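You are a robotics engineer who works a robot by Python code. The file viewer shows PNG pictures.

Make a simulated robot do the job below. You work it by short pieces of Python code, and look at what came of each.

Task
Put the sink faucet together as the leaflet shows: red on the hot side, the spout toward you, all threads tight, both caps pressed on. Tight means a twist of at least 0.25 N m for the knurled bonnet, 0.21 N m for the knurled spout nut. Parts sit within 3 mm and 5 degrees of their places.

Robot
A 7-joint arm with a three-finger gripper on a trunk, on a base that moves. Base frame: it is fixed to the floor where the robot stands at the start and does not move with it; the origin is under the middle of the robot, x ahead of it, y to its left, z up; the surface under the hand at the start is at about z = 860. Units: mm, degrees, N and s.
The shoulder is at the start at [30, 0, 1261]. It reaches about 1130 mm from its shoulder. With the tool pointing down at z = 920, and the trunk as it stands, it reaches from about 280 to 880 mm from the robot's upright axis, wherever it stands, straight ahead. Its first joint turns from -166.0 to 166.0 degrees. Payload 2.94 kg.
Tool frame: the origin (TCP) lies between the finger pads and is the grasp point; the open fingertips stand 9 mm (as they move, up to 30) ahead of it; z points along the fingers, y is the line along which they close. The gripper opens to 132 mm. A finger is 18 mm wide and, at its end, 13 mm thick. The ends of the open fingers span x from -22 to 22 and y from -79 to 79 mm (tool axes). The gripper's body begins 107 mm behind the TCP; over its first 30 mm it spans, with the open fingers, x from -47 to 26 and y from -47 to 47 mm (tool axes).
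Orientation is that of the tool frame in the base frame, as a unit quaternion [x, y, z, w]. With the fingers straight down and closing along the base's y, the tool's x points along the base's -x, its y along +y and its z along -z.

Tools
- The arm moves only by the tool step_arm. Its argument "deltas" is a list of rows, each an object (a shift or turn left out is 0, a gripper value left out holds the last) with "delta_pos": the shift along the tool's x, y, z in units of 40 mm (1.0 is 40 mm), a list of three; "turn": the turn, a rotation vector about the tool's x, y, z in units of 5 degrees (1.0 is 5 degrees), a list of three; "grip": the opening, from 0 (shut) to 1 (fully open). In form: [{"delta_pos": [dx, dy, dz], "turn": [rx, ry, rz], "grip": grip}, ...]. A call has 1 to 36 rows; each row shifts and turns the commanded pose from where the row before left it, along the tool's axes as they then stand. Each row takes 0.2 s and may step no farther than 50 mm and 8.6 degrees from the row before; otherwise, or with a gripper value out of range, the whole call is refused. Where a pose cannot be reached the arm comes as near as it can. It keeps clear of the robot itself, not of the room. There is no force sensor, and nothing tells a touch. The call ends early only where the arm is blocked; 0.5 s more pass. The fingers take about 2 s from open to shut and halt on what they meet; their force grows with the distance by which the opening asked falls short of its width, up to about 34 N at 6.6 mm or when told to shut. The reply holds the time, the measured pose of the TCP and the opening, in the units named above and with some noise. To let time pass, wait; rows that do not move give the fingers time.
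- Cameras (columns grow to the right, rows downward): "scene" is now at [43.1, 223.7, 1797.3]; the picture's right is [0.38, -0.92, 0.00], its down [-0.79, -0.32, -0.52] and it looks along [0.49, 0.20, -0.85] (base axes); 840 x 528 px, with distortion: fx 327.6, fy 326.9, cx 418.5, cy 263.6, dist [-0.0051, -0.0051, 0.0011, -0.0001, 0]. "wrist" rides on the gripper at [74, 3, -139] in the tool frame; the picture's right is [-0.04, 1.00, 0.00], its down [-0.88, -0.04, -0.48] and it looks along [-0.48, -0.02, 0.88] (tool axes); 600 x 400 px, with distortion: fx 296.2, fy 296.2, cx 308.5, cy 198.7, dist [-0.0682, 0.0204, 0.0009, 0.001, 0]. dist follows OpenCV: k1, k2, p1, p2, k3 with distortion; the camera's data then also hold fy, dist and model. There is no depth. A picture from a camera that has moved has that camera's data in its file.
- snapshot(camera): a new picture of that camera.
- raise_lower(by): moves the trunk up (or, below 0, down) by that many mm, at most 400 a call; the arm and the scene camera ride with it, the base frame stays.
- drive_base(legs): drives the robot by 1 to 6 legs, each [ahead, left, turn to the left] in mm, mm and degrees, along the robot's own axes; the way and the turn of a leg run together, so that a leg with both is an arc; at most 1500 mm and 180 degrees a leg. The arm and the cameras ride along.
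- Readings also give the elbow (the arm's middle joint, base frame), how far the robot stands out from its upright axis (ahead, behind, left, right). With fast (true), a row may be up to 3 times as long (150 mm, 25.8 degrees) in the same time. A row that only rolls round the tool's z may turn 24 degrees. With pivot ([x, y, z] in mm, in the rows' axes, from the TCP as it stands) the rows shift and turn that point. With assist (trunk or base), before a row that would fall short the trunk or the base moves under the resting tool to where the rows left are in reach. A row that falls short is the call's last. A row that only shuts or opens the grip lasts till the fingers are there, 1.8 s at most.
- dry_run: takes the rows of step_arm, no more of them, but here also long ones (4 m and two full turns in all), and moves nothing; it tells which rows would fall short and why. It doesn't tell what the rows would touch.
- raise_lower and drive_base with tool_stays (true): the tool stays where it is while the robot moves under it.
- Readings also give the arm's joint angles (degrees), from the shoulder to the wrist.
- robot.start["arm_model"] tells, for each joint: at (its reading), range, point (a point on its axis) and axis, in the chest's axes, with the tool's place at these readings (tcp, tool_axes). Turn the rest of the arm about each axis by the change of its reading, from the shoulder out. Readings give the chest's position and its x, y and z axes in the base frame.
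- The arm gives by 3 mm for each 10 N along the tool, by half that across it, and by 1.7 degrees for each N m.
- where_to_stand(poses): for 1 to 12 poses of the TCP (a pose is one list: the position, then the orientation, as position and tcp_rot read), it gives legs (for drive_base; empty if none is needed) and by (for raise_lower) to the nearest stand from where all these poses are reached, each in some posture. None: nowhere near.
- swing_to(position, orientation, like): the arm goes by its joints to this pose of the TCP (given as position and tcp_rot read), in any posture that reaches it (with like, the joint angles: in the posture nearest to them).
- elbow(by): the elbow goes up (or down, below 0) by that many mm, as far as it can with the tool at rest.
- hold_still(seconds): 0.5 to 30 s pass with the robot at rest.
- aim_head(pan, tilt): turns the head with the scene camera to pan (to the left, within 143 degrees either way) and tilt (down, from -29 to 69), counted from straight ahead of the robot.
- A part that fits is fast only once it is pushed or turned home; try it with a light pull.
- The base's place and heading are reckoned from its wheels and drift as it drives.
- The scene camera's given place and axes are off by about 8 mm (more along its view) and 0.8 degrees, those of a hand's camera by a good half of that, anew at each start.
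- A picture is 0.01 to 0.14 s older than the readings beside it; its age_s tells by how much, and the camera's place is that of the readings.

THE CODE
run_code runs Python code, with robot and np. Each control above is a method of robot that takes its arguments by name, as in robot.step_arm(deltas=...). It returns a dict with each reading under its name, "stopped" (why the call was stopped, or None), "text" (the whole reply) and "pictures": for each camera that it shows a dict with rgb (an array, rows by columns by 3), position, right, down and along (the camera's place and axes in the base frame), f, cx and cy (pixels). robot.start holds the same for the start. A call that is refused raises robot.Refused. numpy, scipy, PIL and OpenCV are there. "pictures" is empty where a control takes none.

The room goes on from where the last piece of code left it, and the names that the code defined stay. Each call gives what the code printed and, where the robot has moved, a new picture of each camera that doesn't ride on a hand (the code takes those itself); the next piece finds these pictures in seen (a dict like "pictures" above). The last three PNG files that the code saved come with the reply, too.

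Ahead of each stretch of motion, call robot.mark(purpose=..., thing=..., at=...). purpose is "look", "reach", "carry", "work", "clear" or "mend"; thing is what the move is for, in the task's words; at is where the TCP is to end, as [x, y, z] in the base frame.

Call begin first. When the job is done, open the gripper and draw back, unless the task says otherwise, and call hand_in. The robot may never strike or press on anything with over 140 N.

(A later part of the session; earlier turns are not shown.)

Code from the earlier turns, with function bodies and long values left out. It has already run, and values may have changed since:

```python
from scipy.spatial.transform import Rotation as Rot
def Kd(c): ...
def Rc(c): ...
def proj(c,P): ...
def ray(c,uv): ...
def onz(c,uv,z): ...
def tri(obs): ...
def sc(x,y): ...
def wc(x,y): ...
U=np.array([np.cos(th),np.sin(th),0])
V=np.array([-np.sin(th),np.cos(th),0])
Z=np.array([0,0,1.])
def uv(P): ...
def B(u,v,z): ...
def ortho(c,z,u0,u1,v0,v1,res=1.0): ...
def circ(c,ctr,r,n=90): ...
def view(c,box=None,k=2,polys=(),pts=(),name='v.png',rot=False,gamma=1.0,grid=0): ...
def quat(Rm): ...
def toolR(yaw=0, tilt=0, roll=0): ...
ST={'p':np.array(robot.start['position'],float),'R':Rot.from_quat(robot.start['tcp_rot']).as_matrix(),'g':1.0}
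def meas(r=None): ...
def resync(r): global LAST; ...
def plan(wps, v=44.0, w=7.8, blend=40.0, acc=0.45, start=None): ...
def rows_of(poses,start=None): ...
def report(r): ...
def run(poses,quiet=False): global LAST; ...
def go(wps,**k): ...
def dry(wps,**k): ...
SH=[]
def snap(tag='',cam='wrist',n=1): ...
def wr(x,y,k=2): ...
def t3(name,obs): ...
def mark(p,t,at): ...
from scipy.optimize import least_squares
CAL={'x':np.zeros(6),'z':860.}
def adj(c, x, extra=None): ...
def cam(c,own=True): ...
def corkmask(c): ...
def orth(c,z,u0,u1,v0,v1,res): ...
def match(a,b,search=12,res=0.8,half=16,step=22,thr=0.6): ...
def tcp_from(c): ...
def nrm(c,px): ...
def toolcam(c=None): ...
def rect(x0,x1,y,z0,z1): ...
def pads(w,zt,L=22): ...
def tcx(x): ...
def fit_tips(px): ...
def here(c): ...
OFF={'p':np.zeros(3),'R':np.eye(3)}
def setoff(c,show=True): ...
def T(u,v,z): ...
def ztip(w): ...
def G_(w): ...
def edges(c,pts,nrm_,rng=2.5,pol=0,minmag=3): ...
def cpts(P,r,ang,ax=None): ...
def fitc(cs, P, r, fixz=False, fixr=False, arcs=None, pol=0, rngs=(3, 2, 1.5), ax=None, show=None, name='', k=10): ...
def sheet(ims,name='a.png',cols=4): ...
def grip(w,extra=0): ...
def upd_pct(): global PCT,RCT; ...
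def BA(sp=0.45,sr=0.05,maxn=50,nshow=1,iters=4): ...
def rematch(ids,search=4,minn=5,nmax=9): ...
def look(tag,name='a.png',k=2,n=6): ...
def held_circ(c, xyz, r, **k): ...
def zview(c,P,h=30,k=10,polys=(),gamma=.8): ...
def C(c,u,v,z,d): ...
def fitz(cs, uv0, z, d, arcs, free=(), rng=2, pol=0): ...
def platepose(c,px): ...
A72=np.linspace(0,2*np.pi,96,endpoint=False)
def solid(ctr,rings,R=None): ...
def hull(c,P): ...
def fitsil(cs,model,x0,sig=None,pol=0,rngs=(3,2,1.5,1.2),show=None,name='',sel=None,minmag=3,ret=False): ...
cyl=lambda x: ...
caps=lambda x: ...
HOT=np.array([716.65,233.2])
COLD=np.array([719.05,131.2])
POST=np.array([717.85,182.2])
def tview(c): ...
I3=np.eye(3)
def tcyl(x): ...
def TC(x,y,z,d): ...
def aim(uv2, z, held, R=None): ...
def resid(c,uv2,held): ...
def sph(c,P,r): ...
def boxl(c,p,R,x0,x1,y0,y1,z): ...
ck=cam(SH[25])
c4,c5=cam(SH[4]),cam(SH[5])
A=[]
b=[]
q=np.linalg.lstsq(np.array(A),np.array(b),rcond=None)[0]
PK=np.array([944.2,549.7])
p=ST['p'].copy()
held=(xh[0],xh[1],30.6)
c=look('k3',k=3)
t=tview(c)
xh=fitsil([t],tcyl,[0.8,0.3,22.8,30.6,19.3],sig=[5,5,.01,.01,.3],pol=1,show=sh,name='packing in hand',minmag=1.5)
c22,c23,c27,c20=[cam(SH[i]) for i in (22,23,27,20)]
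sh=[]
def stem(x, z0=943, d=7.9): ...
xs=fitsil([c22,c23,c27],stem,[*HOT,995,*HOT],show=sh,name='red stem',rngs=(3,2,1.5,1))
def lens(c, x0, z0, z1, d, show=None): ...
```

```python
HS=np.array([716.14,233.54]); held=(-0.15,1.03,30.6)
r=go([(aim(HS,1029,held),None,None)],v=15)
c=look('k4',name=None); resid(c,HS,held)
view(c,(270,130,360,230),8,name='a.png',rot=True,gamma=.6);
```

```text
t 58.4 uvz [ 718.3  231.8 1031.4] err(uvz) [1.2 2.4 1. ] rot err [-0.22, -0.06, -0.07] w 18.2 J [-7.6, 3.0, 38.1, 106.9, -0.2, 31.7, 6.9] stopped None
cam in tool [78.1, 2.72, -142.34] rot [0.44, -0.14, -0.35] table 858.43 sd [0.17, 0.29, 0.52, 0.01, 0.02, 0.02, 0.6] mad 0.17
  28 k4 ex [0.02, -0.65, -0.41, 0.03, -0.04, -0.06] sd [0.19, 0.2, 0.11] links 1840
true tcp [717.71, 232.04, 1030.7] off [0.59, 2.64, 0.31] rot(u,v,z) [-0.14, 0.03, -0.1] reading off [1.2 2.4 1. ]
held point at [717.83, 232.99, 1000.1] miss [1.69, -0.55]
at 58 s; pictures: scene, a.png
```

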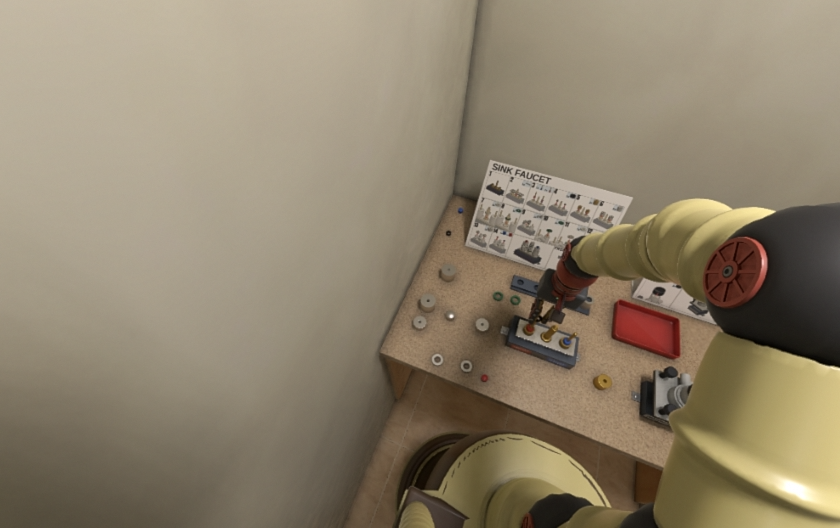

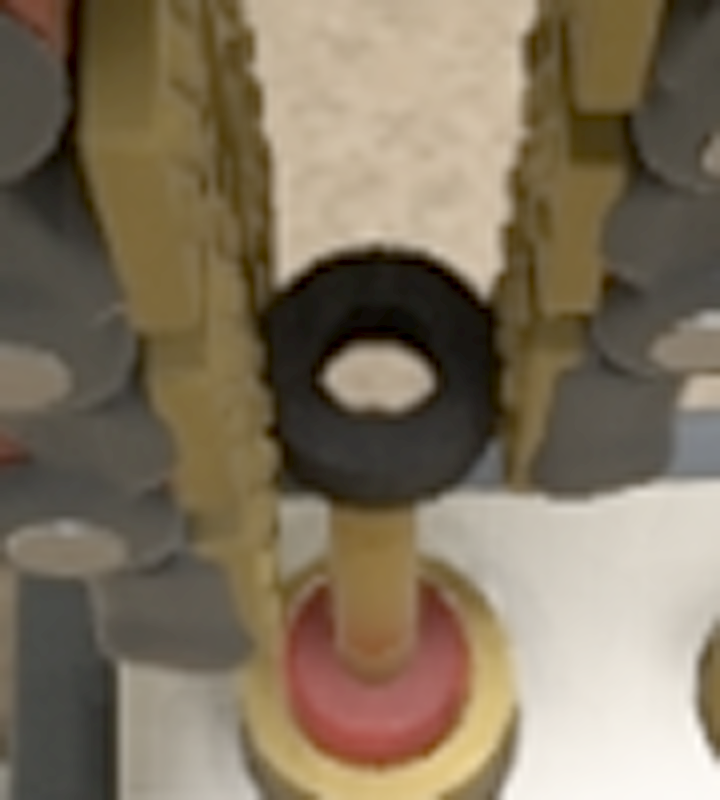

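```python
r=go([(aim(HS,1027.5,held),None,None,3),(aim(HS,1016,held),None,None,5)],blend=1)
c=look('k5',name=None); resid(c,HS,held)
view(c,(270,130,360,230),8,name='a.png',rot=True,gamma=.6);
```

```text
t 59.7 uvz [ 716.8  233.1 1015. ] err(uvz) [ 1.4  3.2 -0.7] rot err [-0.14, 0.08, -0.07] w 18.2 J [-7.7, 4.2, 39.2, 106.6, -0.2, 29.8, 7.0] stopped None
cam in tool [78.13, 2.75, -142.34] rot [0.44, -0.14, -0.35] table 858.41 sd [0.16, 0.28, 0.52, 0.01, 0.02, 0.02, 0.6] mad 0.17
  29 k5 ex [-0.15, -0.03, 0.42, 0.01, -0.08, 0.01] sd [0.18, 0.18, 0.1] links 2273
true tcp [716.72, 233.17, 1015.56] off [1.29, 3.22, -0.13] rot(u,v,z) [-0.13, 0.01, -0.09] reading off [ 1.4  3.2 -0.7]
held point at [716.84, 234.13, 984.96] miss [0.7, 0.59]
at 60 s; pictures: scene, a.png
```

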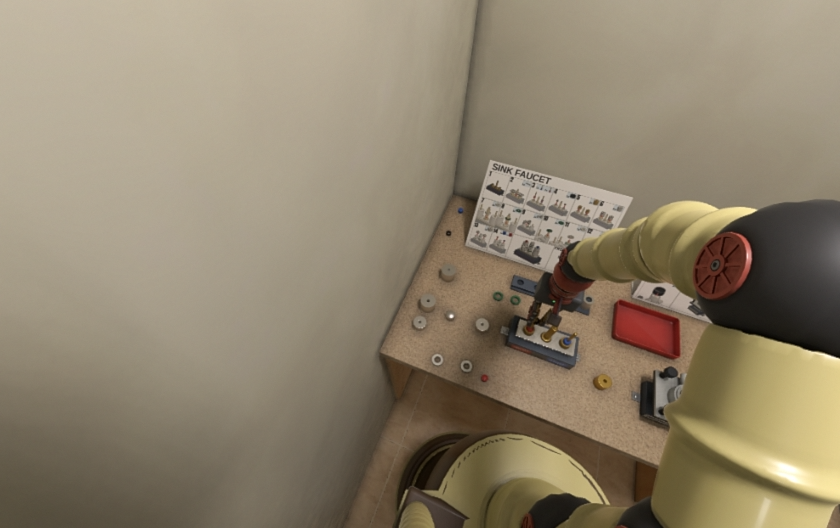

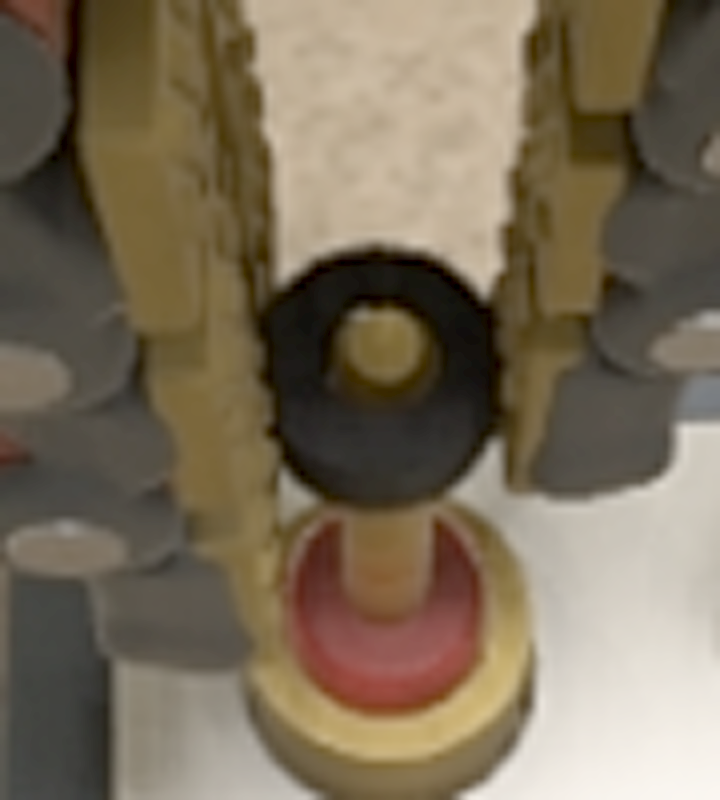

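```python
OFF['p']=B(0.9,2.9,-0.3)
r=go([(aim(HS*.5+HOT*.5,974.6,held),None,None)],v=16)
c=look('k6',name='b.png'); resid(c,HS,held)
mark('clear','black packing',B(716,232,1045))
grip(30)
mark('reach','black packing',B(993.5,571,889))
Rk=toolR(1.3,0,-3); print(uv(Rk[:,2]).round(3).tolist())
PK=np.array([993.5,573.2]); p1=ST['p']+Z*72
OFF['p']=B(1.7,2.2,0)
wp=[(p1,None,None),(T(830,400,1050),None,None),(aim(PK-[25,18],990,(0,0,29),Rk),Rk,G_(32)),(aim(PK-[0,3],930,(0,0,29),Rk),None,None,25)]
dry(wp,blend=35)
r=go(wp,blend=35)
c=look('k7',k=3)
```

```text
t 60.9 uvz [714.8 232.  974.7] err(uvz) [-0.5  2.5 -0.2] rot err [-0.22, -0.06, -0.07] w 18.2 J [-7.6, 7.8, 41.6, 105.2, -0.2, 25.2, 7.0] stopped None
cam in tool [78.01, 2.72, -142.28] rot [0.44, -0.13, -0.35] table 858.27 sd [0.15, 0.28, 0.52, 0.01, 0.02, 0.02, 0.59] mad 0.17
  30 k6 ex [0.36, 0.92, 0.93, 0.03, -0.02, 0.01] sd [0.17, 0.17, 0.1] links 1841
true tcp [716.17, 232.05, 975.46] off [0.8, 2.54, 0.56] rot(u,v,z) [-0.15, 0.02, -0.1] reading off [-0.5  2.5 -0.2]
held point at [716.3, 233.01, 944.86] miss [0.16, -0.53]
t 61.6 uvz [715.  232.8 974. ] err(uvz) [-0.4  3.3 -0.9] rot err [-0.22, -0.06, -0.07] w 30.0 J [-7.7, 7.8, 41.7, 105.3, -0.4, 25.1, 7.2] stopped None
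[-0.001, 0.052, -0.999]
15 rows; every row is in reach
t 65.2 uvz [993.3 568.9 929.3] err(uvz) [ 1.5  2.3 -0.7] rot err [0.04, -0.16, 0.13] w 31.9 J [-27.8, 63.6, 14.4, 41.6, 3.0, 58.7, 25.0] stopped None
cam in tool [78.0, 2.7, -142.28] rot [0.43, -0.13, -0.35] table 858.26 sd [0.15, 0.28, 0.51, 0.01, 0.02, 0.02, 0.59] mad 0.17
  31 k7 ex [0.22, 0.23, 0.45, -0.02, -0.01, -0.03] sd [0.24, 0.23, 0.2] links 76
true tcp [993.91, 568.34, 929.93] off [2.07, 1.79, -0.07] rot(u,v,z) [-0.1, -0.14, 0.09] reading off [ 1.5  2.3 -0.7]
at 65 s; pictures: scene, b.png, a.png
```

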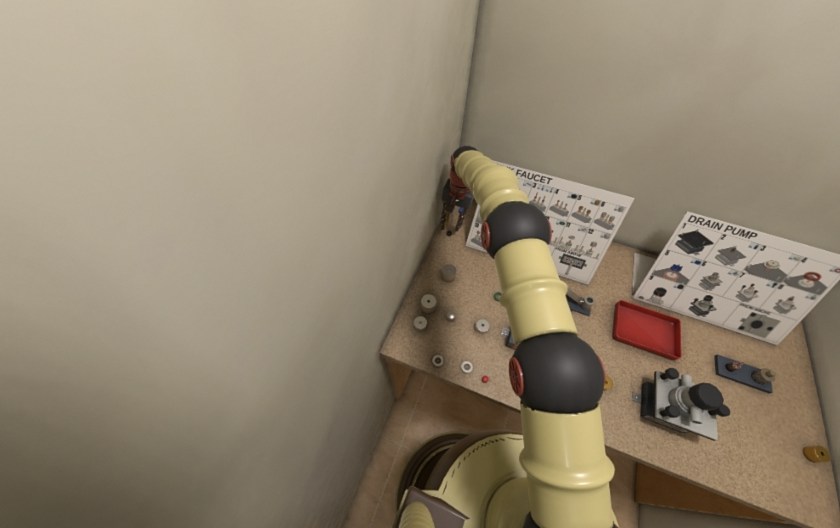

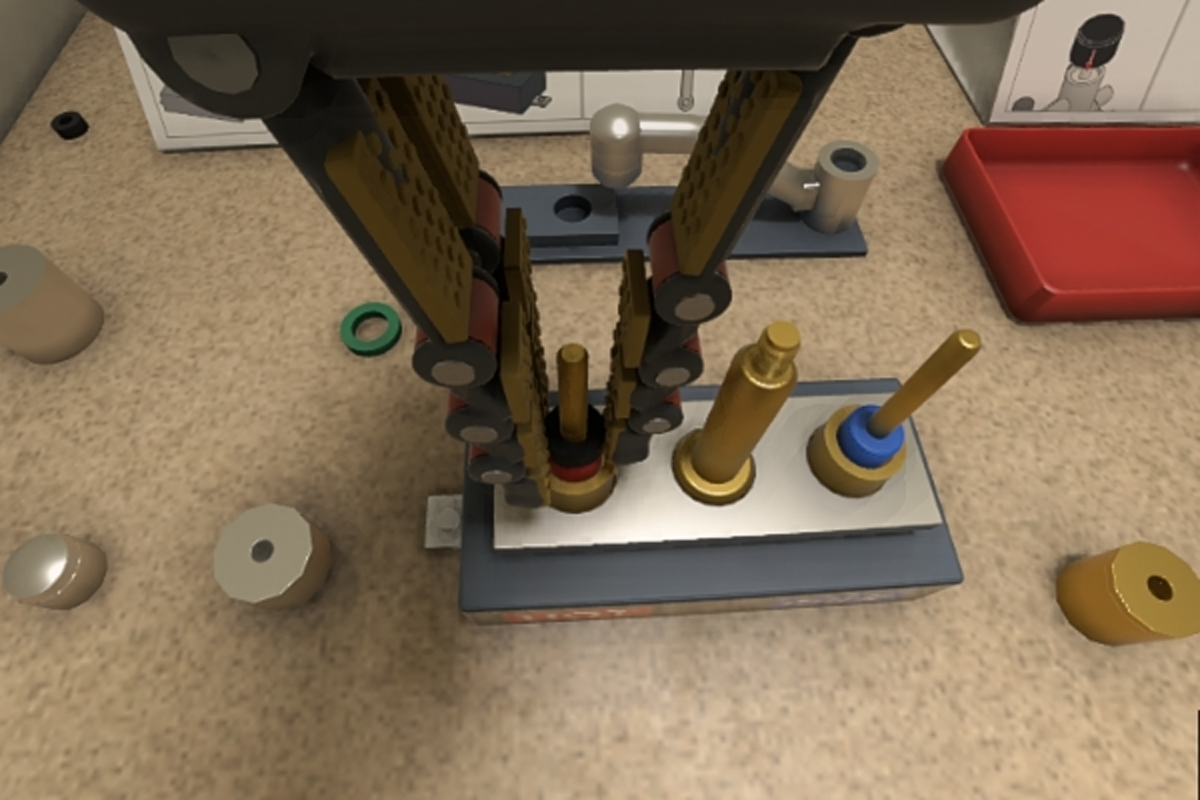

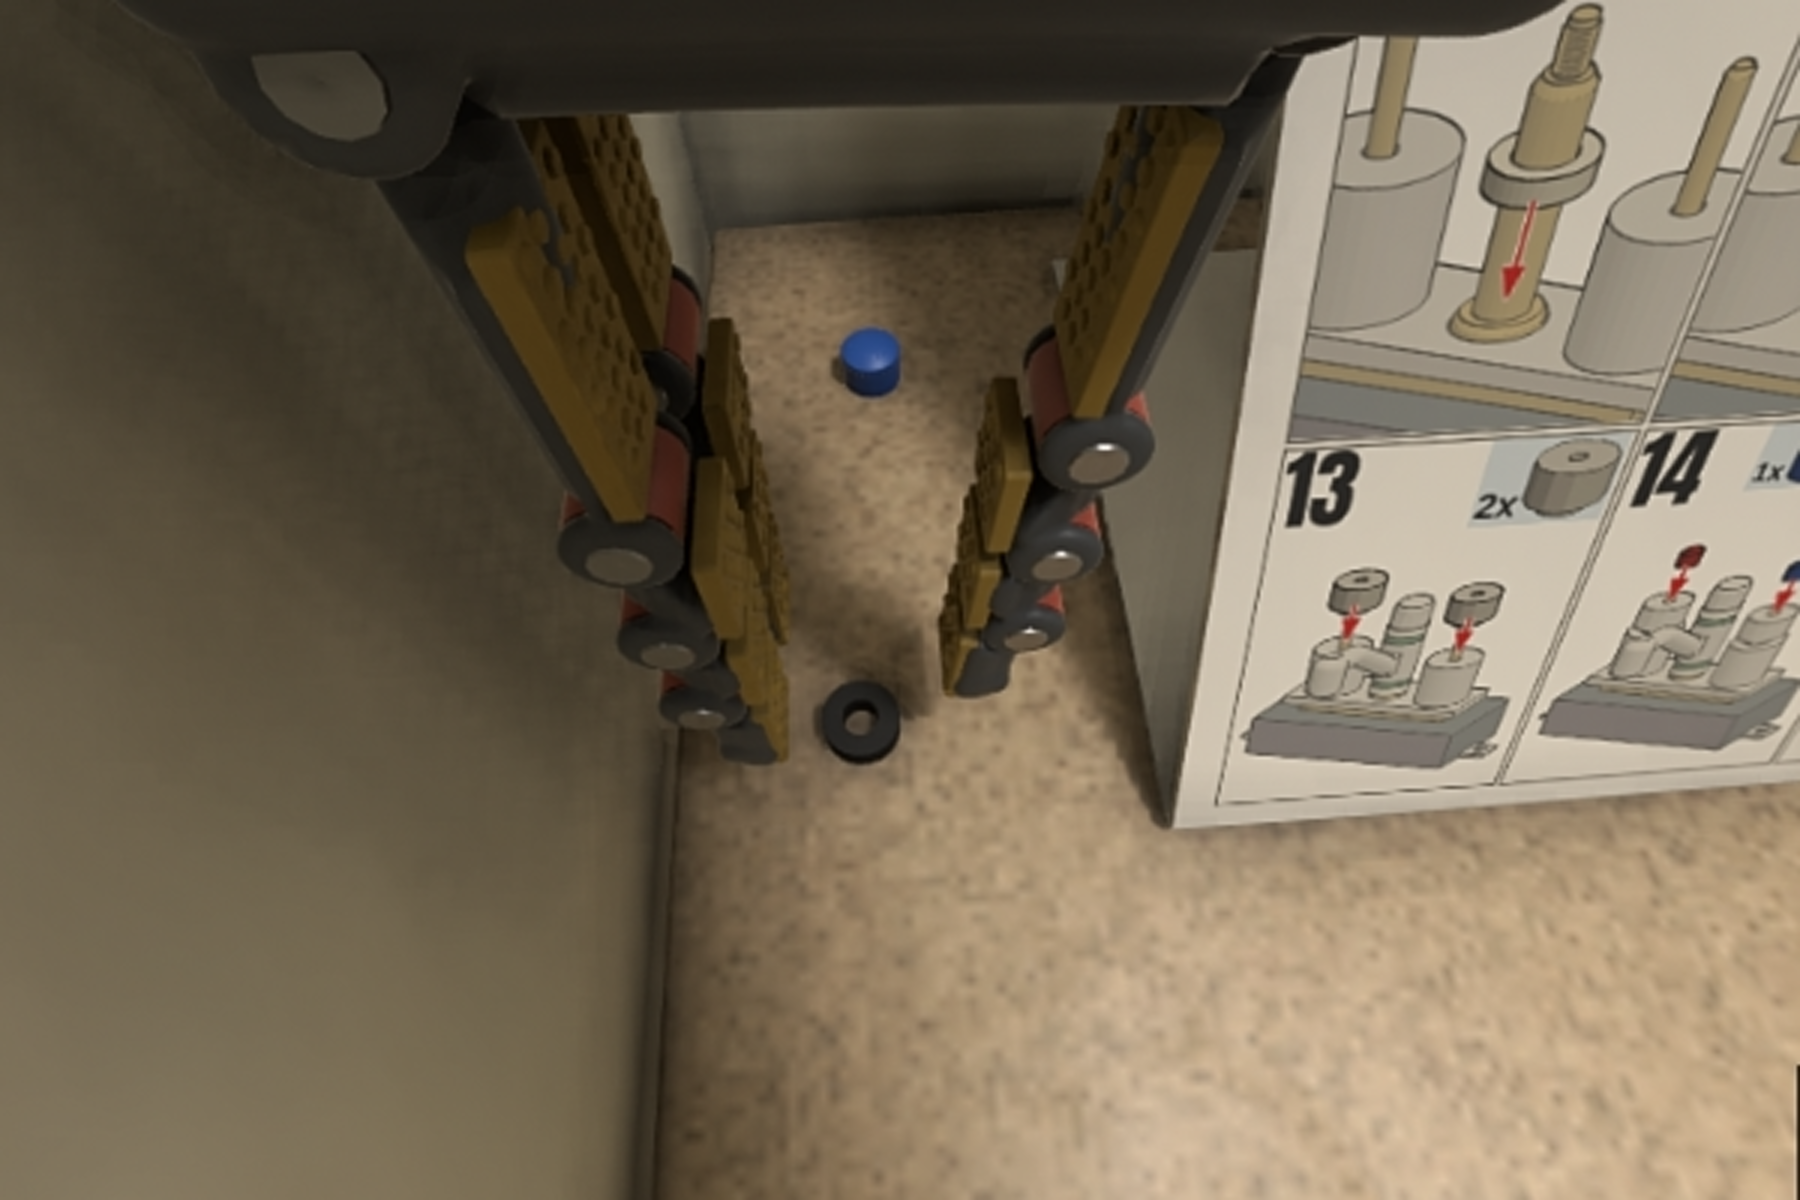

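```python
ck=cam(SH[31]); zt=CAL['z']
xp=fitsil([cam(SH[5]),cam(SH[27]),ck],cyl,[993.5,573.2,zt,zt+7.8,19.4],sig=[9,9,.01,5,5],pol=1,rngs=(3,2,1.5))
PK=xp[:2]; OFF['p']=B(2.0,2.1,0.2)
r=go([(aim(PK-[0,.5],900,(0,0.7,29)),None,None),(aim(PK,889.2,(0,0.7,29)),None,None,7)],v=20)
r=grip(10)
c=look('k8',name='b.png'); resid(c,PK,(0,0.7,29))
c27,c30=cam(SH[27]),cam(SH[30]); sh=[]
xs2=fitsil([c27,cam(SH[28]),cam(SH[29]),c30],stem,[719.3,131.4,995,719,131.5],show=sh,name='blue stem',rngs=(2,1.5,1))
```

```text
[993.64, 573.25, 858.26, 866.35, 19.37] n 176 mad 0.09
t 66.4 uvz [994.8 571.9 890.4] err(uvz) [3.2 2.9 1.4] rot err [0.07, -0.27, 0.13] w 31.9 J [-28.0, 67.7, 14.0, 39.1, 3.0, 57.2, 25.1] stopped None
t 67.6 uvz [995.3 571.3 887.9] err(uvz) [ 3.7  2.3 -1.1] rot err [-0.76, -0.28, 0.14] w 18.7 J [-28.0, 68.7, 13.4, 38.3, 2.7, 58.3, 25.4] stopped None
cam in tool [78.04, 2.69, -142.34] rot [0.44, -0.14, -0.35] table 858.21 sd [0.14, 0.28, 0.51, 0.01, 0.02, 0.02, 0.59] mad 0.18
  32 k8 ex [0.14, -0.6, 0.52, 0.01, 0.02, -0.05] sd [0.21, 0.21, 0.17] links 102
true tcp [995.0, 570.74, 889.6] off [3.37, 1.75, 0.6] rot(u,v,z) [-0.64, 0.13, 0.07] reading off [ 3.7  2.3 -1.1]
held point at [994.88, 572.63, 860.65] miss [1.23, -0.62]
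blue stem [719.37, 131.47, 995.44, 718.78, 131.98] n 485 mad 0.12
at 68 s; pictures: scene, b.png
```

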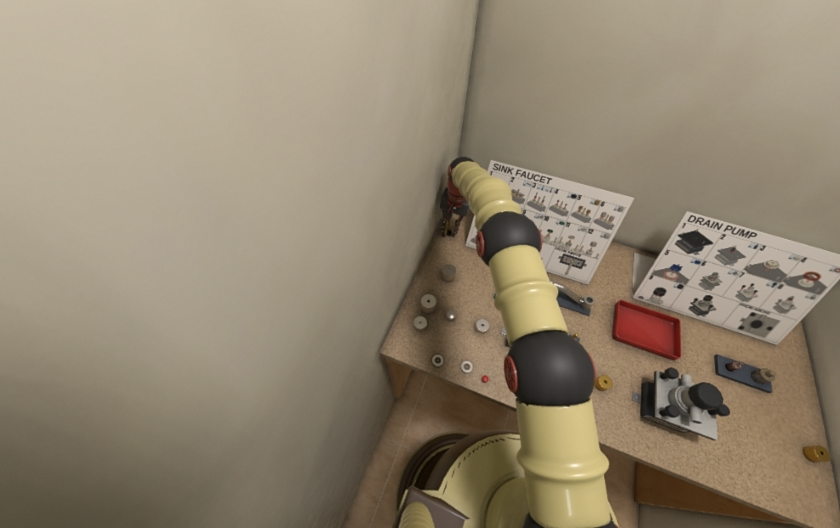

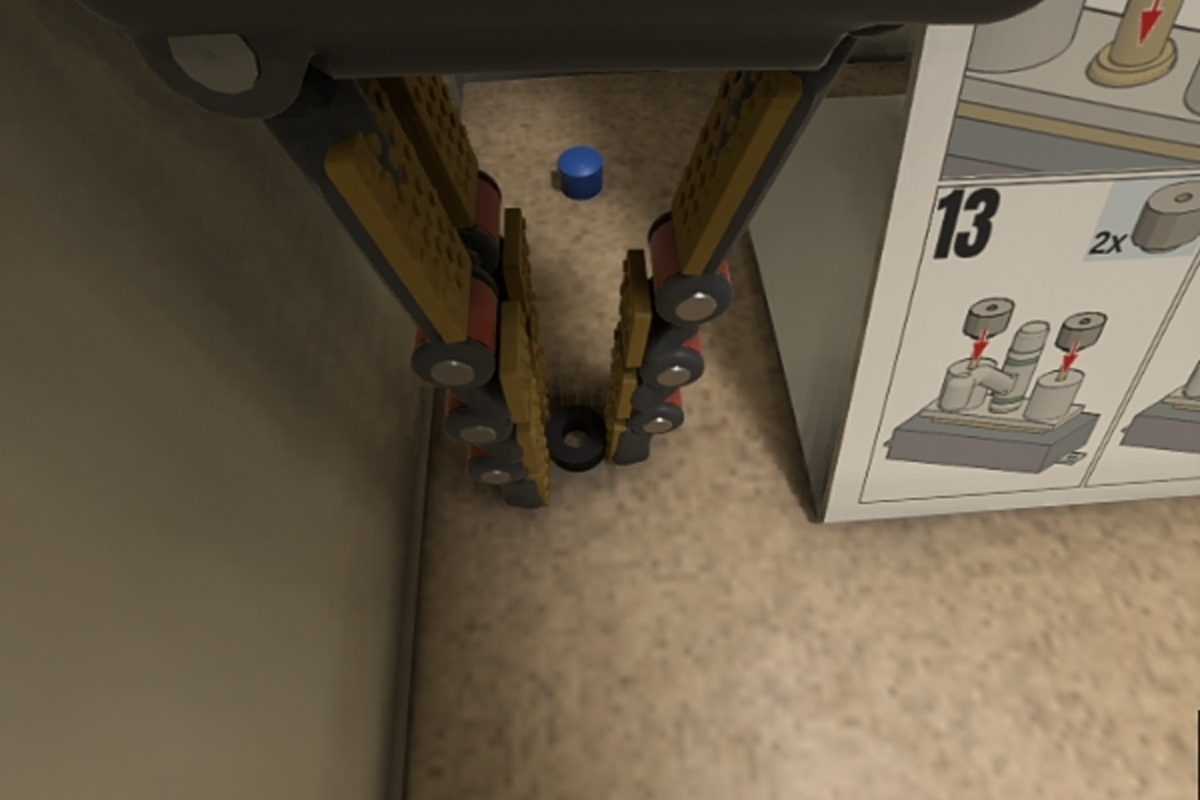

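```python
MEAN=B(0.6,2.7,-0.4); MR=Rot.from_rotvec(B(-.17,.03,-.1),degrees=True).as_matrix()
def home_off(): OFF['p']=MEAN.copy(); OFF['R']=MR.copy()
def shrink(k=0.6): OFF['p']=MEAN+(OFF['p']-MEAN)*k
CS=np.array([719.37,131.47]); held=(1.0,0.6,31.2); R0_=toolR(1.3)
mark('carry','black packing',B(*CS,975))
p=ST['p'].copy(); home_off()
r=go([(p+B(-8,-8,80),None,None),(T(850,370,1070),R0_,None),(aim(CS,1072,held,R0_),None,None),(aim(CS,1031,held,R0_),None,None,16)],blend=30)
c=look('k9',k=3); sh=[]
x=lens(c,held,23.3,31.1,9.4,sh); held=(x[0],x[1],31.1); resid(c,CS,held)
t=tview(c); xh=fitsil([t],tcyl,[x[0],x[1],23.3,31.1,19.3],sig=[5,5,.01,.01,.3],pol=1,show=sh,name='packing in hand',minmag=1.5)
sheet(sh,'b.png')
```

```text
t 71.6 uvz [ 719.7  130.7 1031.5] err(uvz) [-0.1  2.5  0.1] rot err [-0.14, 0.08, -0.01] w 18.7 J [5.4, 2.6, 39.0, 106.2, 0.1, 32.0, -6.8] stopped None
cam in tool [78.02, 2.74, -142.27] rot [0.43, -0.14, -0.36] table 858.15 sd [0.14, 0.28, 0.51, 0.01, 0.02, 0.02, 0.59] mad 0.18
  33 k9 ex [-0.36, 0.2, -0.15, 0.05, -0.04, 0.01] sd [0.18, 0.17, 0.1] links 1287
true tcp [720.12, 131.45, 1030.83] off [0.32, 3.17, -0.57] rot(u,v,z) [0.0, 0.04, 0.03] reading off [-0.1  2.5  0.1]
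bore [0.97, 0.47] dia 9.15 mad 0.22
held point at [719.11, 131.9, 999.73] miss [-0.26, 0.43]
packing in hand [1.2, 0.57, 23.3, 31.1, 19.3] n 104 mad 0.09
at 72 s; pictures: scene, a.png, b.png
```

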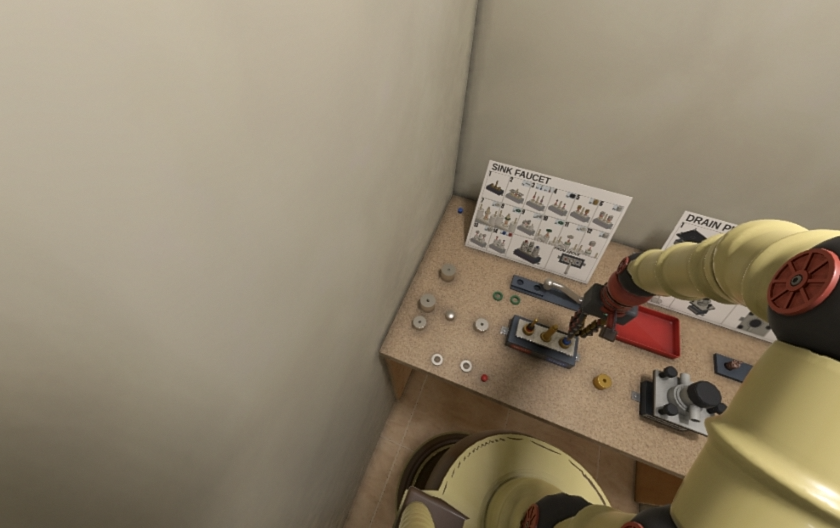

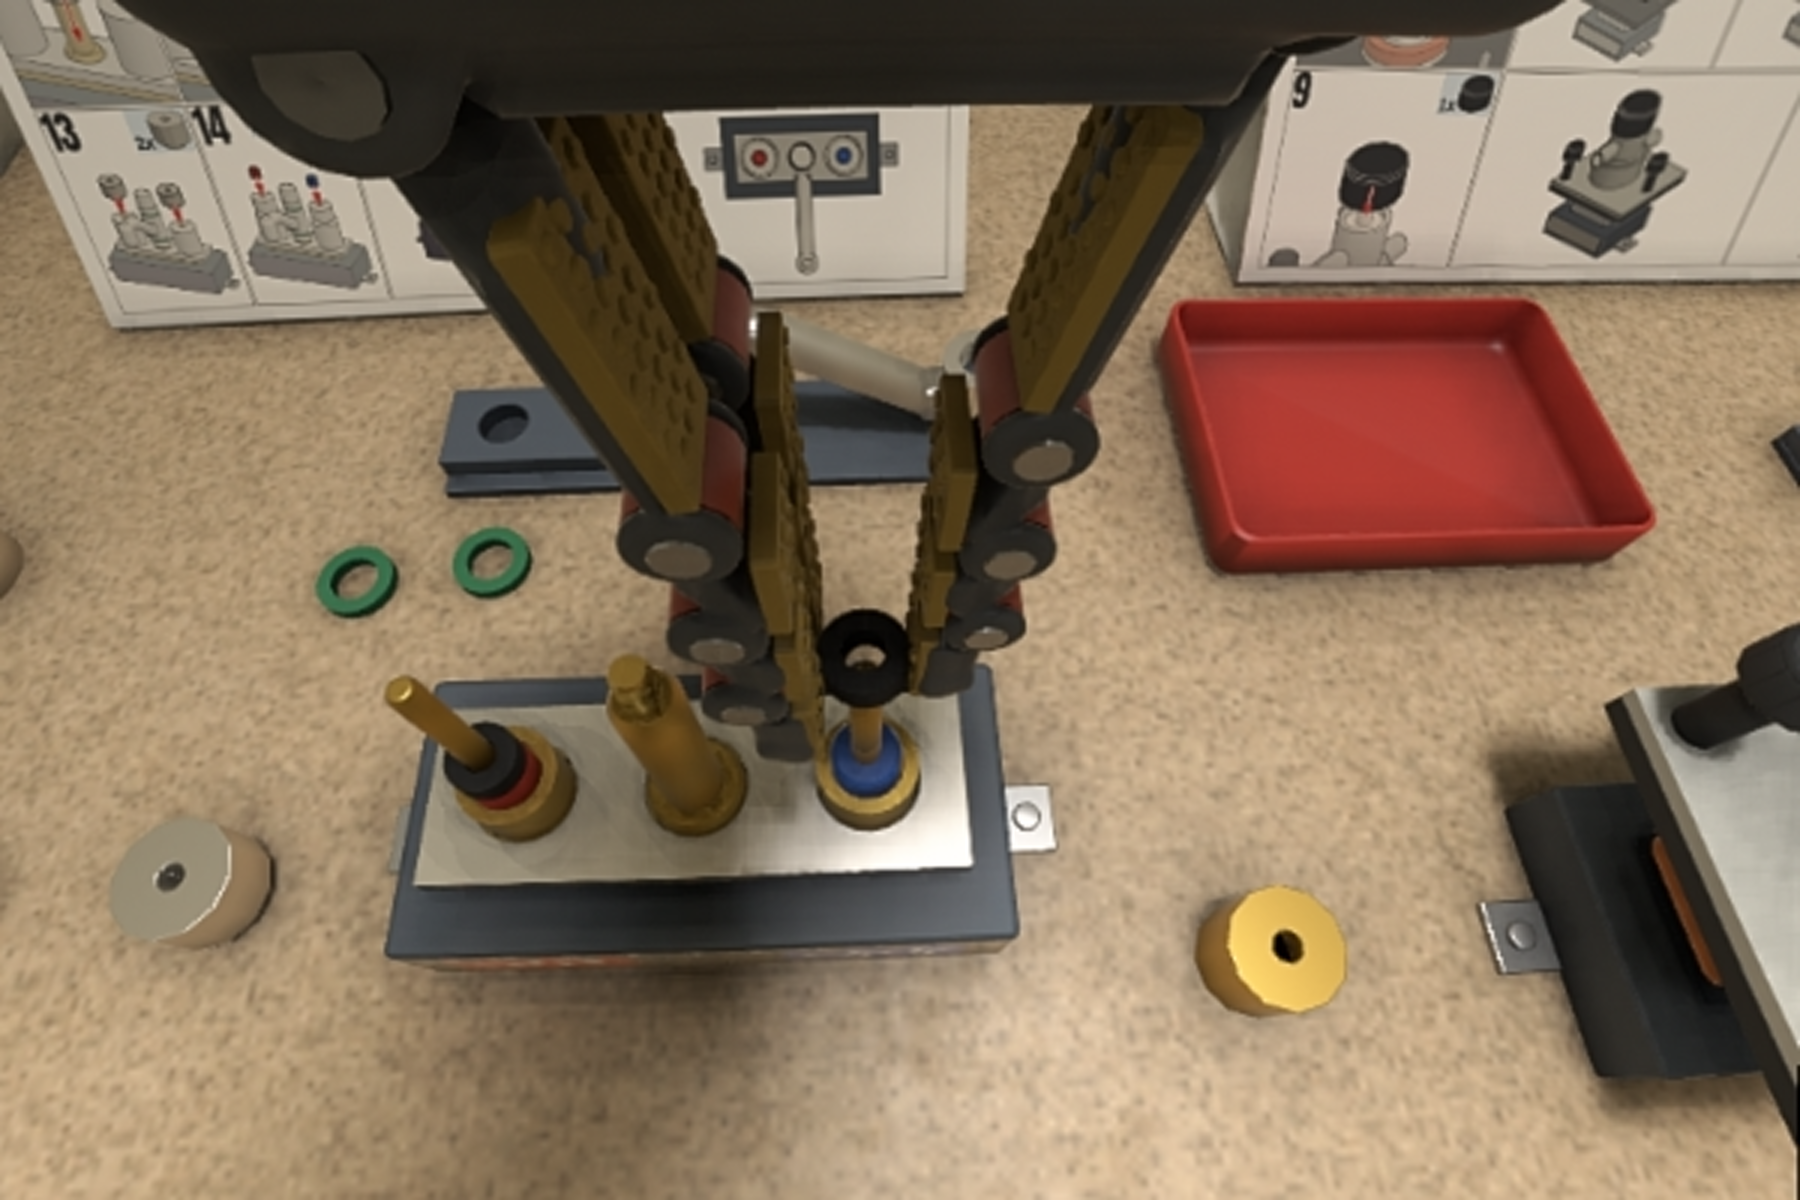

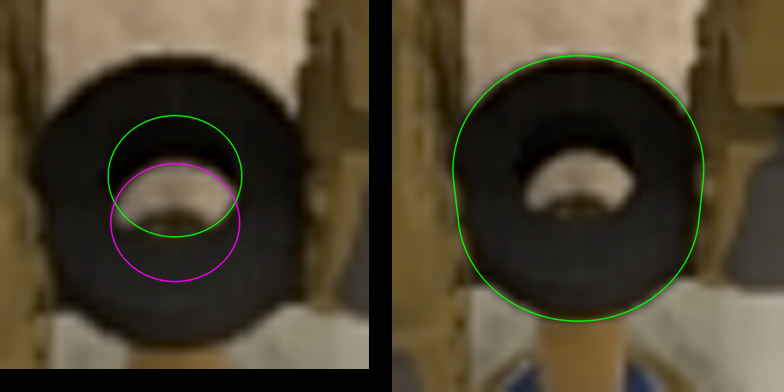

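```python
held=(1.2,0.55,31.1); shrink()
r=go([(aim(CS,1028,held),None,None,4),(aim(CS,1016,held),None,None,5)],blend=1)
c=look('k10',name=None); resid(c,CS,held)
view(c,(270,130,360,230),6,name='a.png',rot=True,gamma=.6);
t=tview(c); xh=fitsil([t],tcyl,[1.2,.55,23.3,31.1,19.3],sig=[5,5,.01,.01,.3],pol=1,name='packing in hand',minmag=1.5)
# bonnet 1
zt=CAL['z']; sh=[]; cs=[cam(SH[i]) for i in (5,6,11,27,33)]
P=t3('bonnet top',[(cs[0],wr(1401,783,3)),(cs[1],wr(668,486)),(cs[4],wr(1288,946,3))])
fitc(cs,P,4.7,show=sh,name='bonnet hole',rngs=(1.5,1,1)); Pb,rb=fitc(cs,P,19,show=sh,name='bonnet top',rngs=(2.5,1.5,1))
sheet(sh,'b.png',5)
```

```text
t 73.0 uvz [ 720.2  131.6 1015.5] err(uvz) [ 0.   3.6 -1. ] rot err [-0.14, 0.08, -0.01] w 18.7 J [5.5, 3.9, 39.8, 105.8, 0.2, 30.4, -6.9] stopped None
cam in tool [78.06, 2.71, -142.29] rot [0.43, -0.13, -0.36] table 858.19 sd [0.13, 0.28, 0.51, 0.01, 0.02, 0.02, 0.58] mad 0.18
  34 k10 ex [0.13, -0.76, 0.1, 0.05, -0.05, 0.03] sd [0.17, 0.16, 0.1] links 1452
true tcp [720.88, 130.94, 1016.28] off [0.71, 2.98, -0.23] rot(u,v,z) [0.01, 0.07, 0.02] reading off [ 0.   3.6 -1. ]
held point at [719.63, 131.47, 985.18] miss [0.26, -0.0]
packing in hand [1.2, 0.54, 23.3, 31.1, 19.27] n 106 mad 0.1
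bonnet top [671.1   4.5 892.4] [array([-0.2, -0.4]), array([0.2, 0.3]), array([0.2, 0. ])]
bonnet hole uvz [671.26, 3.4, 890.06] dia 9.59 n 362 mad 0.08
bonnet top uvz [671.22, 3.61, 890.29] dia 36.54 n 356 mad 0.28
at 73 s; pictures: scene, a.png, b.png
```

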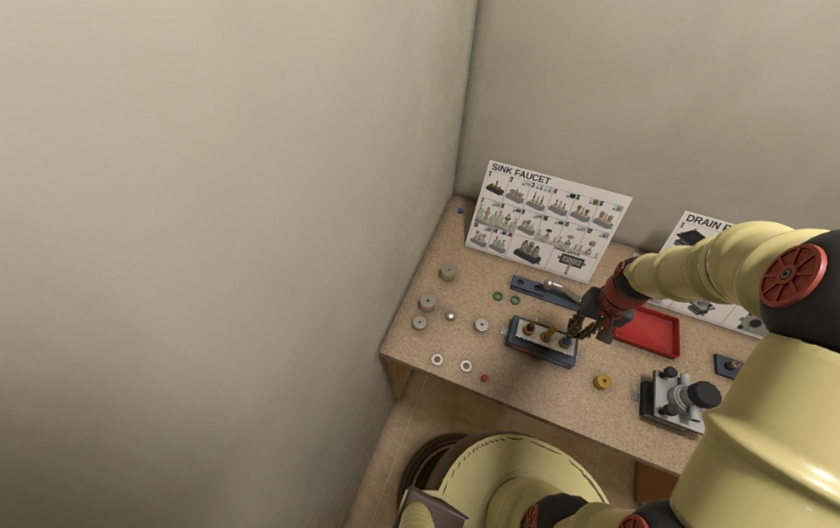

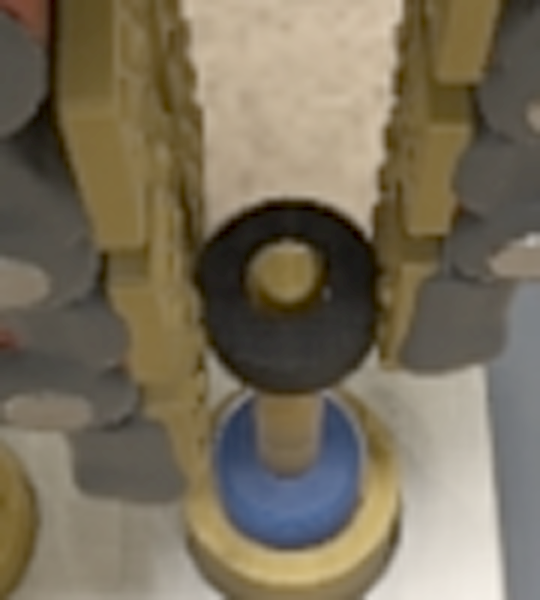

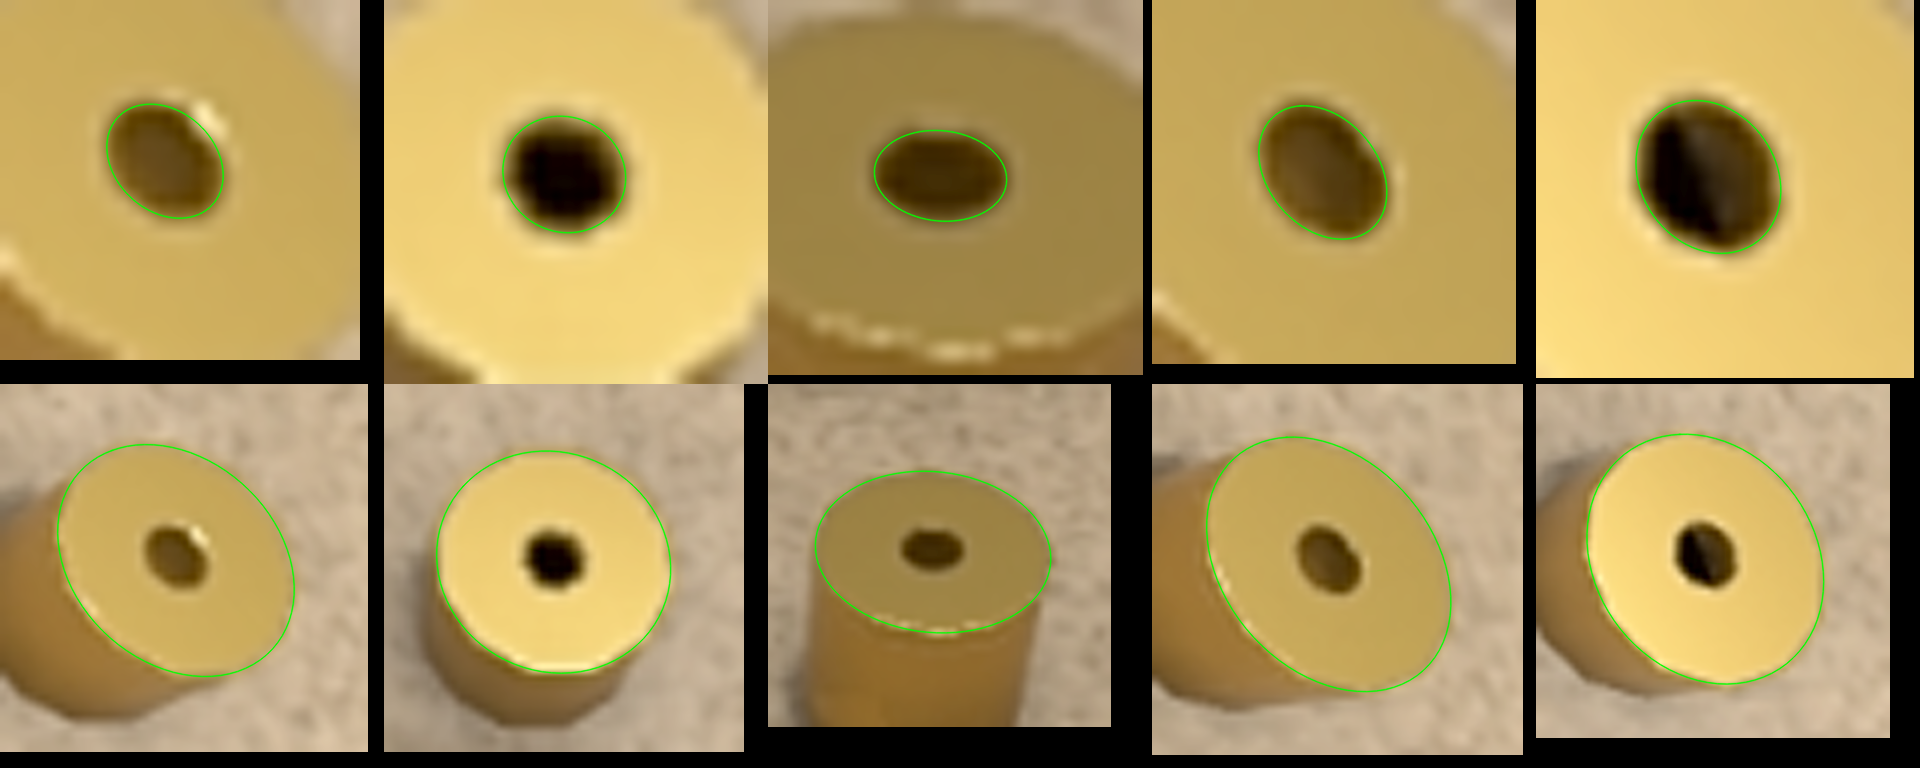

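```python
tc=toolcam()
def onx(px,x):
    v=ray(tc,px); return tc['position']+v*(x-tc['position'][0])/v[0]
im=view(SH[25],(345,135,440,260),10,name='a.png',gamma=.5,grid=10)
im=view(SH[25],(195,160,290,280),10,name='b.png',gamma=.5,grid=10)
for x,L in [(22,[(597,566),(533,550),(646,655),(598,645),(687,718),(643,708),(706,745)]),(9,[(1121,461),(1178,445),(1076,565),(1121,552),(1044,636),(1082,627),(1024,680)])]:
    for a in L: print(x,a,onx(wr(*a,3),x),onx(wr(*a,3),x+1))
```

```text
22 (597, 566) [ 22.   33.9 -48.4] [ 23.   33.3 -50.1]
22 (533, 550) [ 22.   40.4 -52.6] [ 23.   39.8 -54.2]
22 (646, 655) [ 22.   33.6 -22.2] [ 23.   33.1 -24.3]
22 (598, 645) [ 22.   39.8 -26.1] [ 23.   39.1 -28.2]
22 (687, 718) [22.  32.3  4.4] [23.  31.8  1.8]
22 (643, 708) [22.  38.8 -1. ] [23.  38.2 -3.5]
22 (706, 745) [22.  31.4 19. ] [23.  30.8 16.1]
9 (1121, 461) [  9.  -33.  -49.3] [ 10.  -32.4 -50.6]
9 (1178, 445) [  9.  -39.6 -52.4] [ 10.  -39.  -53.7]
9 (1076, 565) [  9.  -32.6 -22.4] [ 10.  -32.1 -24.2]
9 (1121, 552) [  9.  -38.8 -26. ] [ 10.  -38.2 -27.7]
9 (1044, 636) [  9.  -32.    3.1] [ 10.  -31.5   1. ]
9 (1082, 627) [  9.  -38.3  -0.1] [ 10.  -37.7  -2.2]
9 (1024, 680) [  9.  -31.5  23.5] [ 10.  -31.   21.1]
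at 73 s; pictures: a.png, b.png
```

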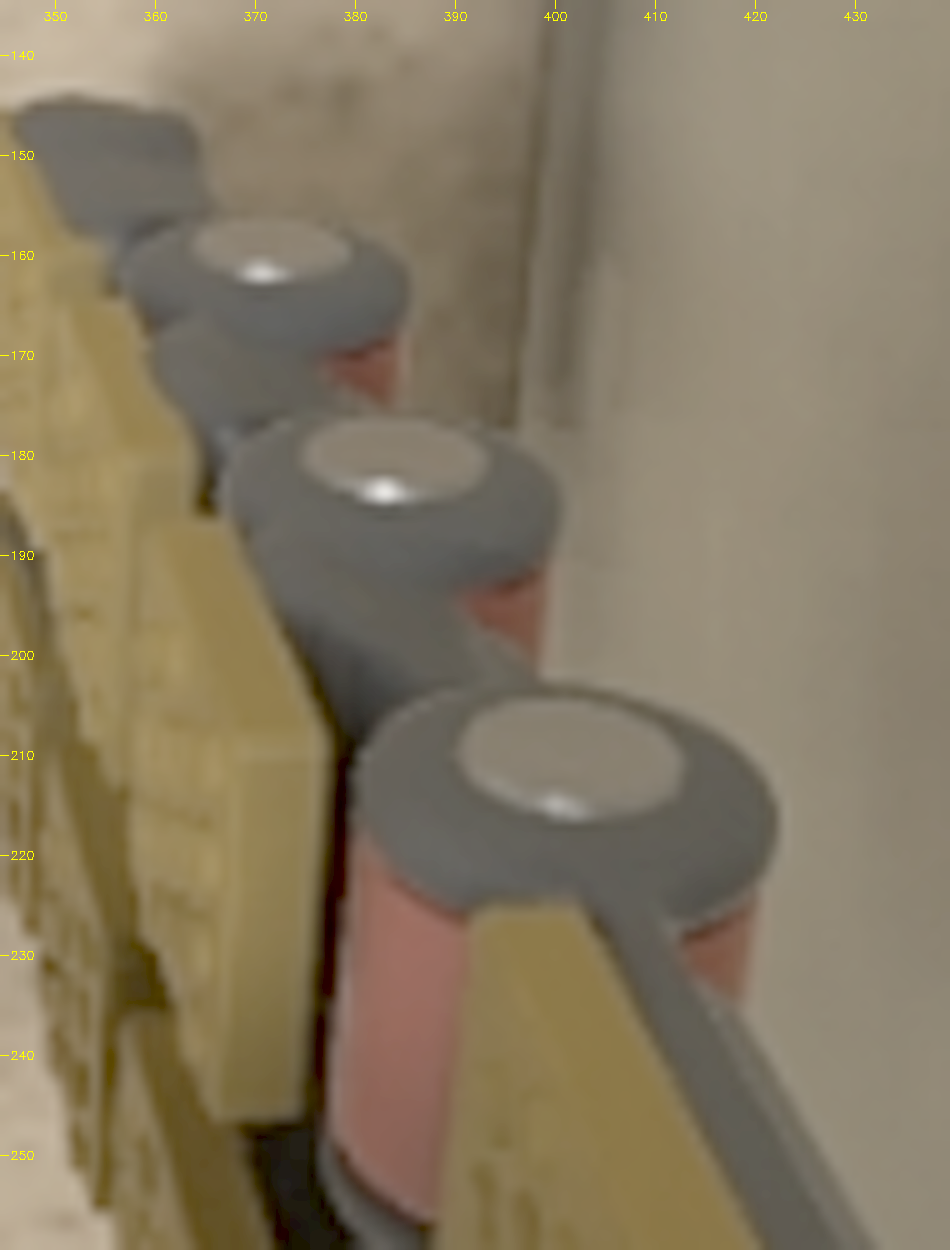

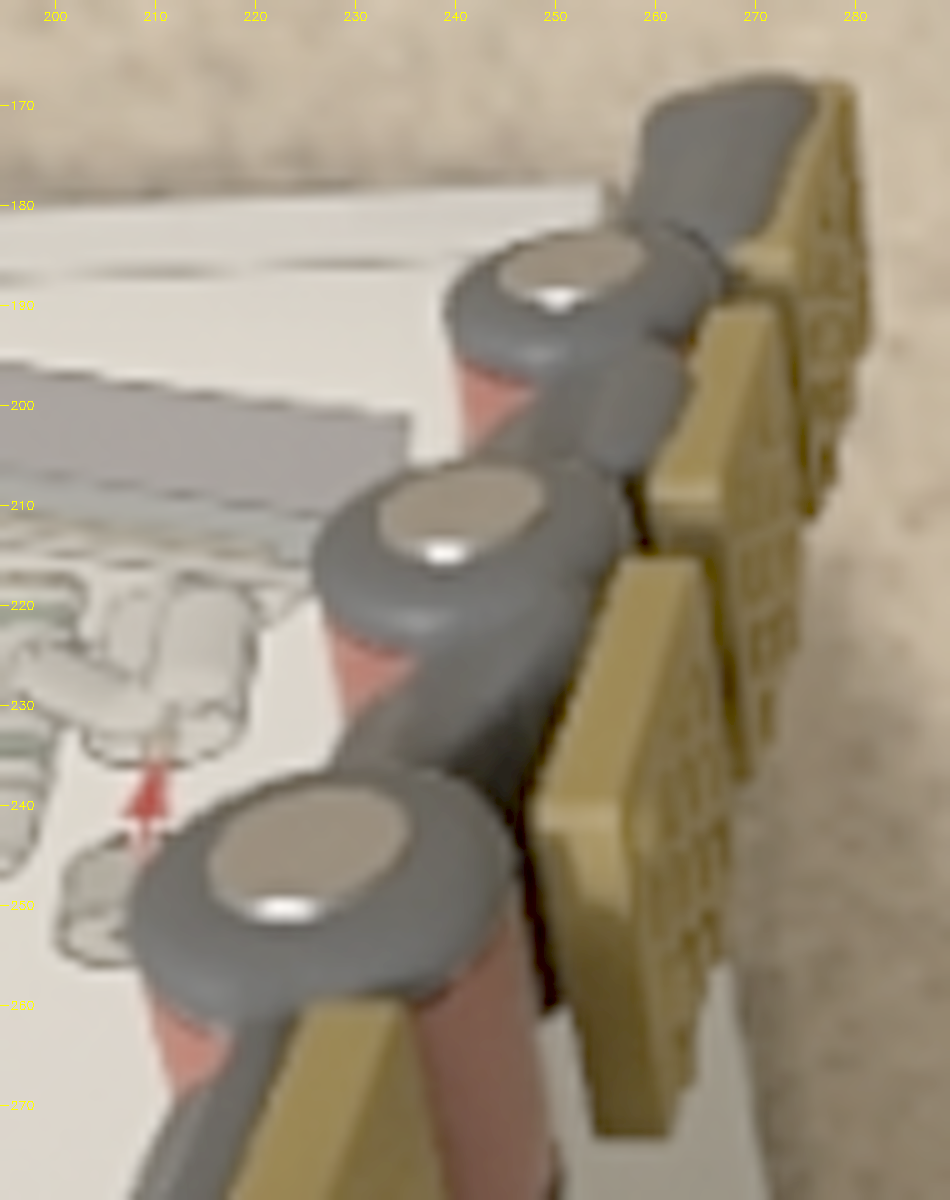

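```python
def polyphase(cs,P,r,n=12,pol=0):
    TH=[];RR=[]
    for c in cs:
        ang=np.radians(np.arange(0,360,2.)); p=proj(c,cpts(P,r,ang)); t=proj(c,cpts(P,r,ang+.01))-p; t/=np.linalg.norm(t,axis=1)[:,None]
        nn=np.c_[t[:,1],-t[:,0]]; nn*=np.sign(((p-proj(c,P))*nn).sum(1))[:,None]; e,ok=edges(c,p,nn,1.5,pol)
        Q=onz(c,e[ok],P[2])-P; th_=np.arctan2(Q@V,Q@U); rr=np.linalg.norm(Q,axis=1)
        A=np.c_[np.ones(len(rr)),np.cos(th_),np.sin(th_),np.cos(2*th_),np.sin(2*th_),np.cos(n*th_),np.sin(n*th_)]
        s=least_squares(lambda x:A@x-rr,np.r_[r,np.zeros(6)],loss='cauchy',f_scale=.15).x
        print('  corner at',round(np.degrees(np.arctan2(s[6],s[5]))/n%(360/n),1),'amp',round(np.hypot(s[5],s[6]),2),'r',round(s[0],2)); TH.append(s[5]+1j*s[6])
    return np.degrees(np.angle(np.sum(TH)))/n%(360/n)
ph=polyphase(cs,Pb,rb); print('corner dir',ph)
shrink()
r=go([(aim(CS*.5+COLD*.5,975.2,held),None,None)],v=16)
mark('clear','black packing',B(720,131,1045))
grip(30)
# pads' normal (tool y) lies at 90+yaw; a flat's normal at ph+15+30k
yw=(ph+15-90)%30+30*1; yw+=30 if yw<45 else 0; print('yaw',yw)
Rb=toolR(yw); BN=uv(Pb)[:2]
mark('reach','bonnet',B(*BN,909))
p1=ST['p']+Z*72; home_off()
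r=go([(p1,None,None),(aim(BN+[10,20],1020,(0,0,29),Rb),Rb,G_(54)),(aim(BN,945,(0,0,29),Rb),None,None,25)],blend=25)
c=look('n1',k=3)
```

```text
corner at 27.7 amp 0.38 r 18.64
  corner at 27.9 amp 0.26 r 17.89
  corner at 28.3 amp 0.31 r 18.52
  corner at 27.7 amp 0.23 r 18.47
  corner at 27.8 amp 0.25 r 17.94
corner dir 27.898663863319044
t 74.2 uvz [721.1 130.1 975.8] err(uvz) [1.3 2.1 0.3] rot err [-0.14, 0.08, -0.01] w 18.7 J [5.6, 7.6, 42.3, 104.2, 0.2, 25.9, -7.0] stopped None
t 75.2 uvz [722.  129.4 975.9] err(uvz) [2.2 1.5 0.4] rot err [-0.17, 0.19, -0.01] w 29.8 J [5.6, 7.7, 42.2, 104.0, 0.1, 26.0, -6.9] stopped None
yaw 72.89866386331904
t 79.8 uvz [671.6   3.3 944.6] err(uvz) [ 1.   2.3 -0.8] rot err [-0.14, -0.18, -0.22] w 54.1 J [23.1, 9.0, 44.8, 104.9, 0.1, 21.0, -95.8] stopped None
cam in tool [78.04, 2.62, -142.33] rot [0.44, -0.14, -0.35] table 858.19 sd [0.12, 0.28, 0.5, 0.01, 0.02, 0.02, 0.58] mad 0.18
  35 n1 ex [0.29, 0.36, -0.17, 0.05, 0.02, -0.03] sd [0.24, 0.23, 0.1] links 1013
true tcp [672.51, 4.18, 944.77] off [1.87, 3.19, -0.63] rot(u,v,z) [-0.11, -0.1, -0.25] reading off [ 1.   2.3 -0.8]
at 80 s; pictures: scene, a.png
```

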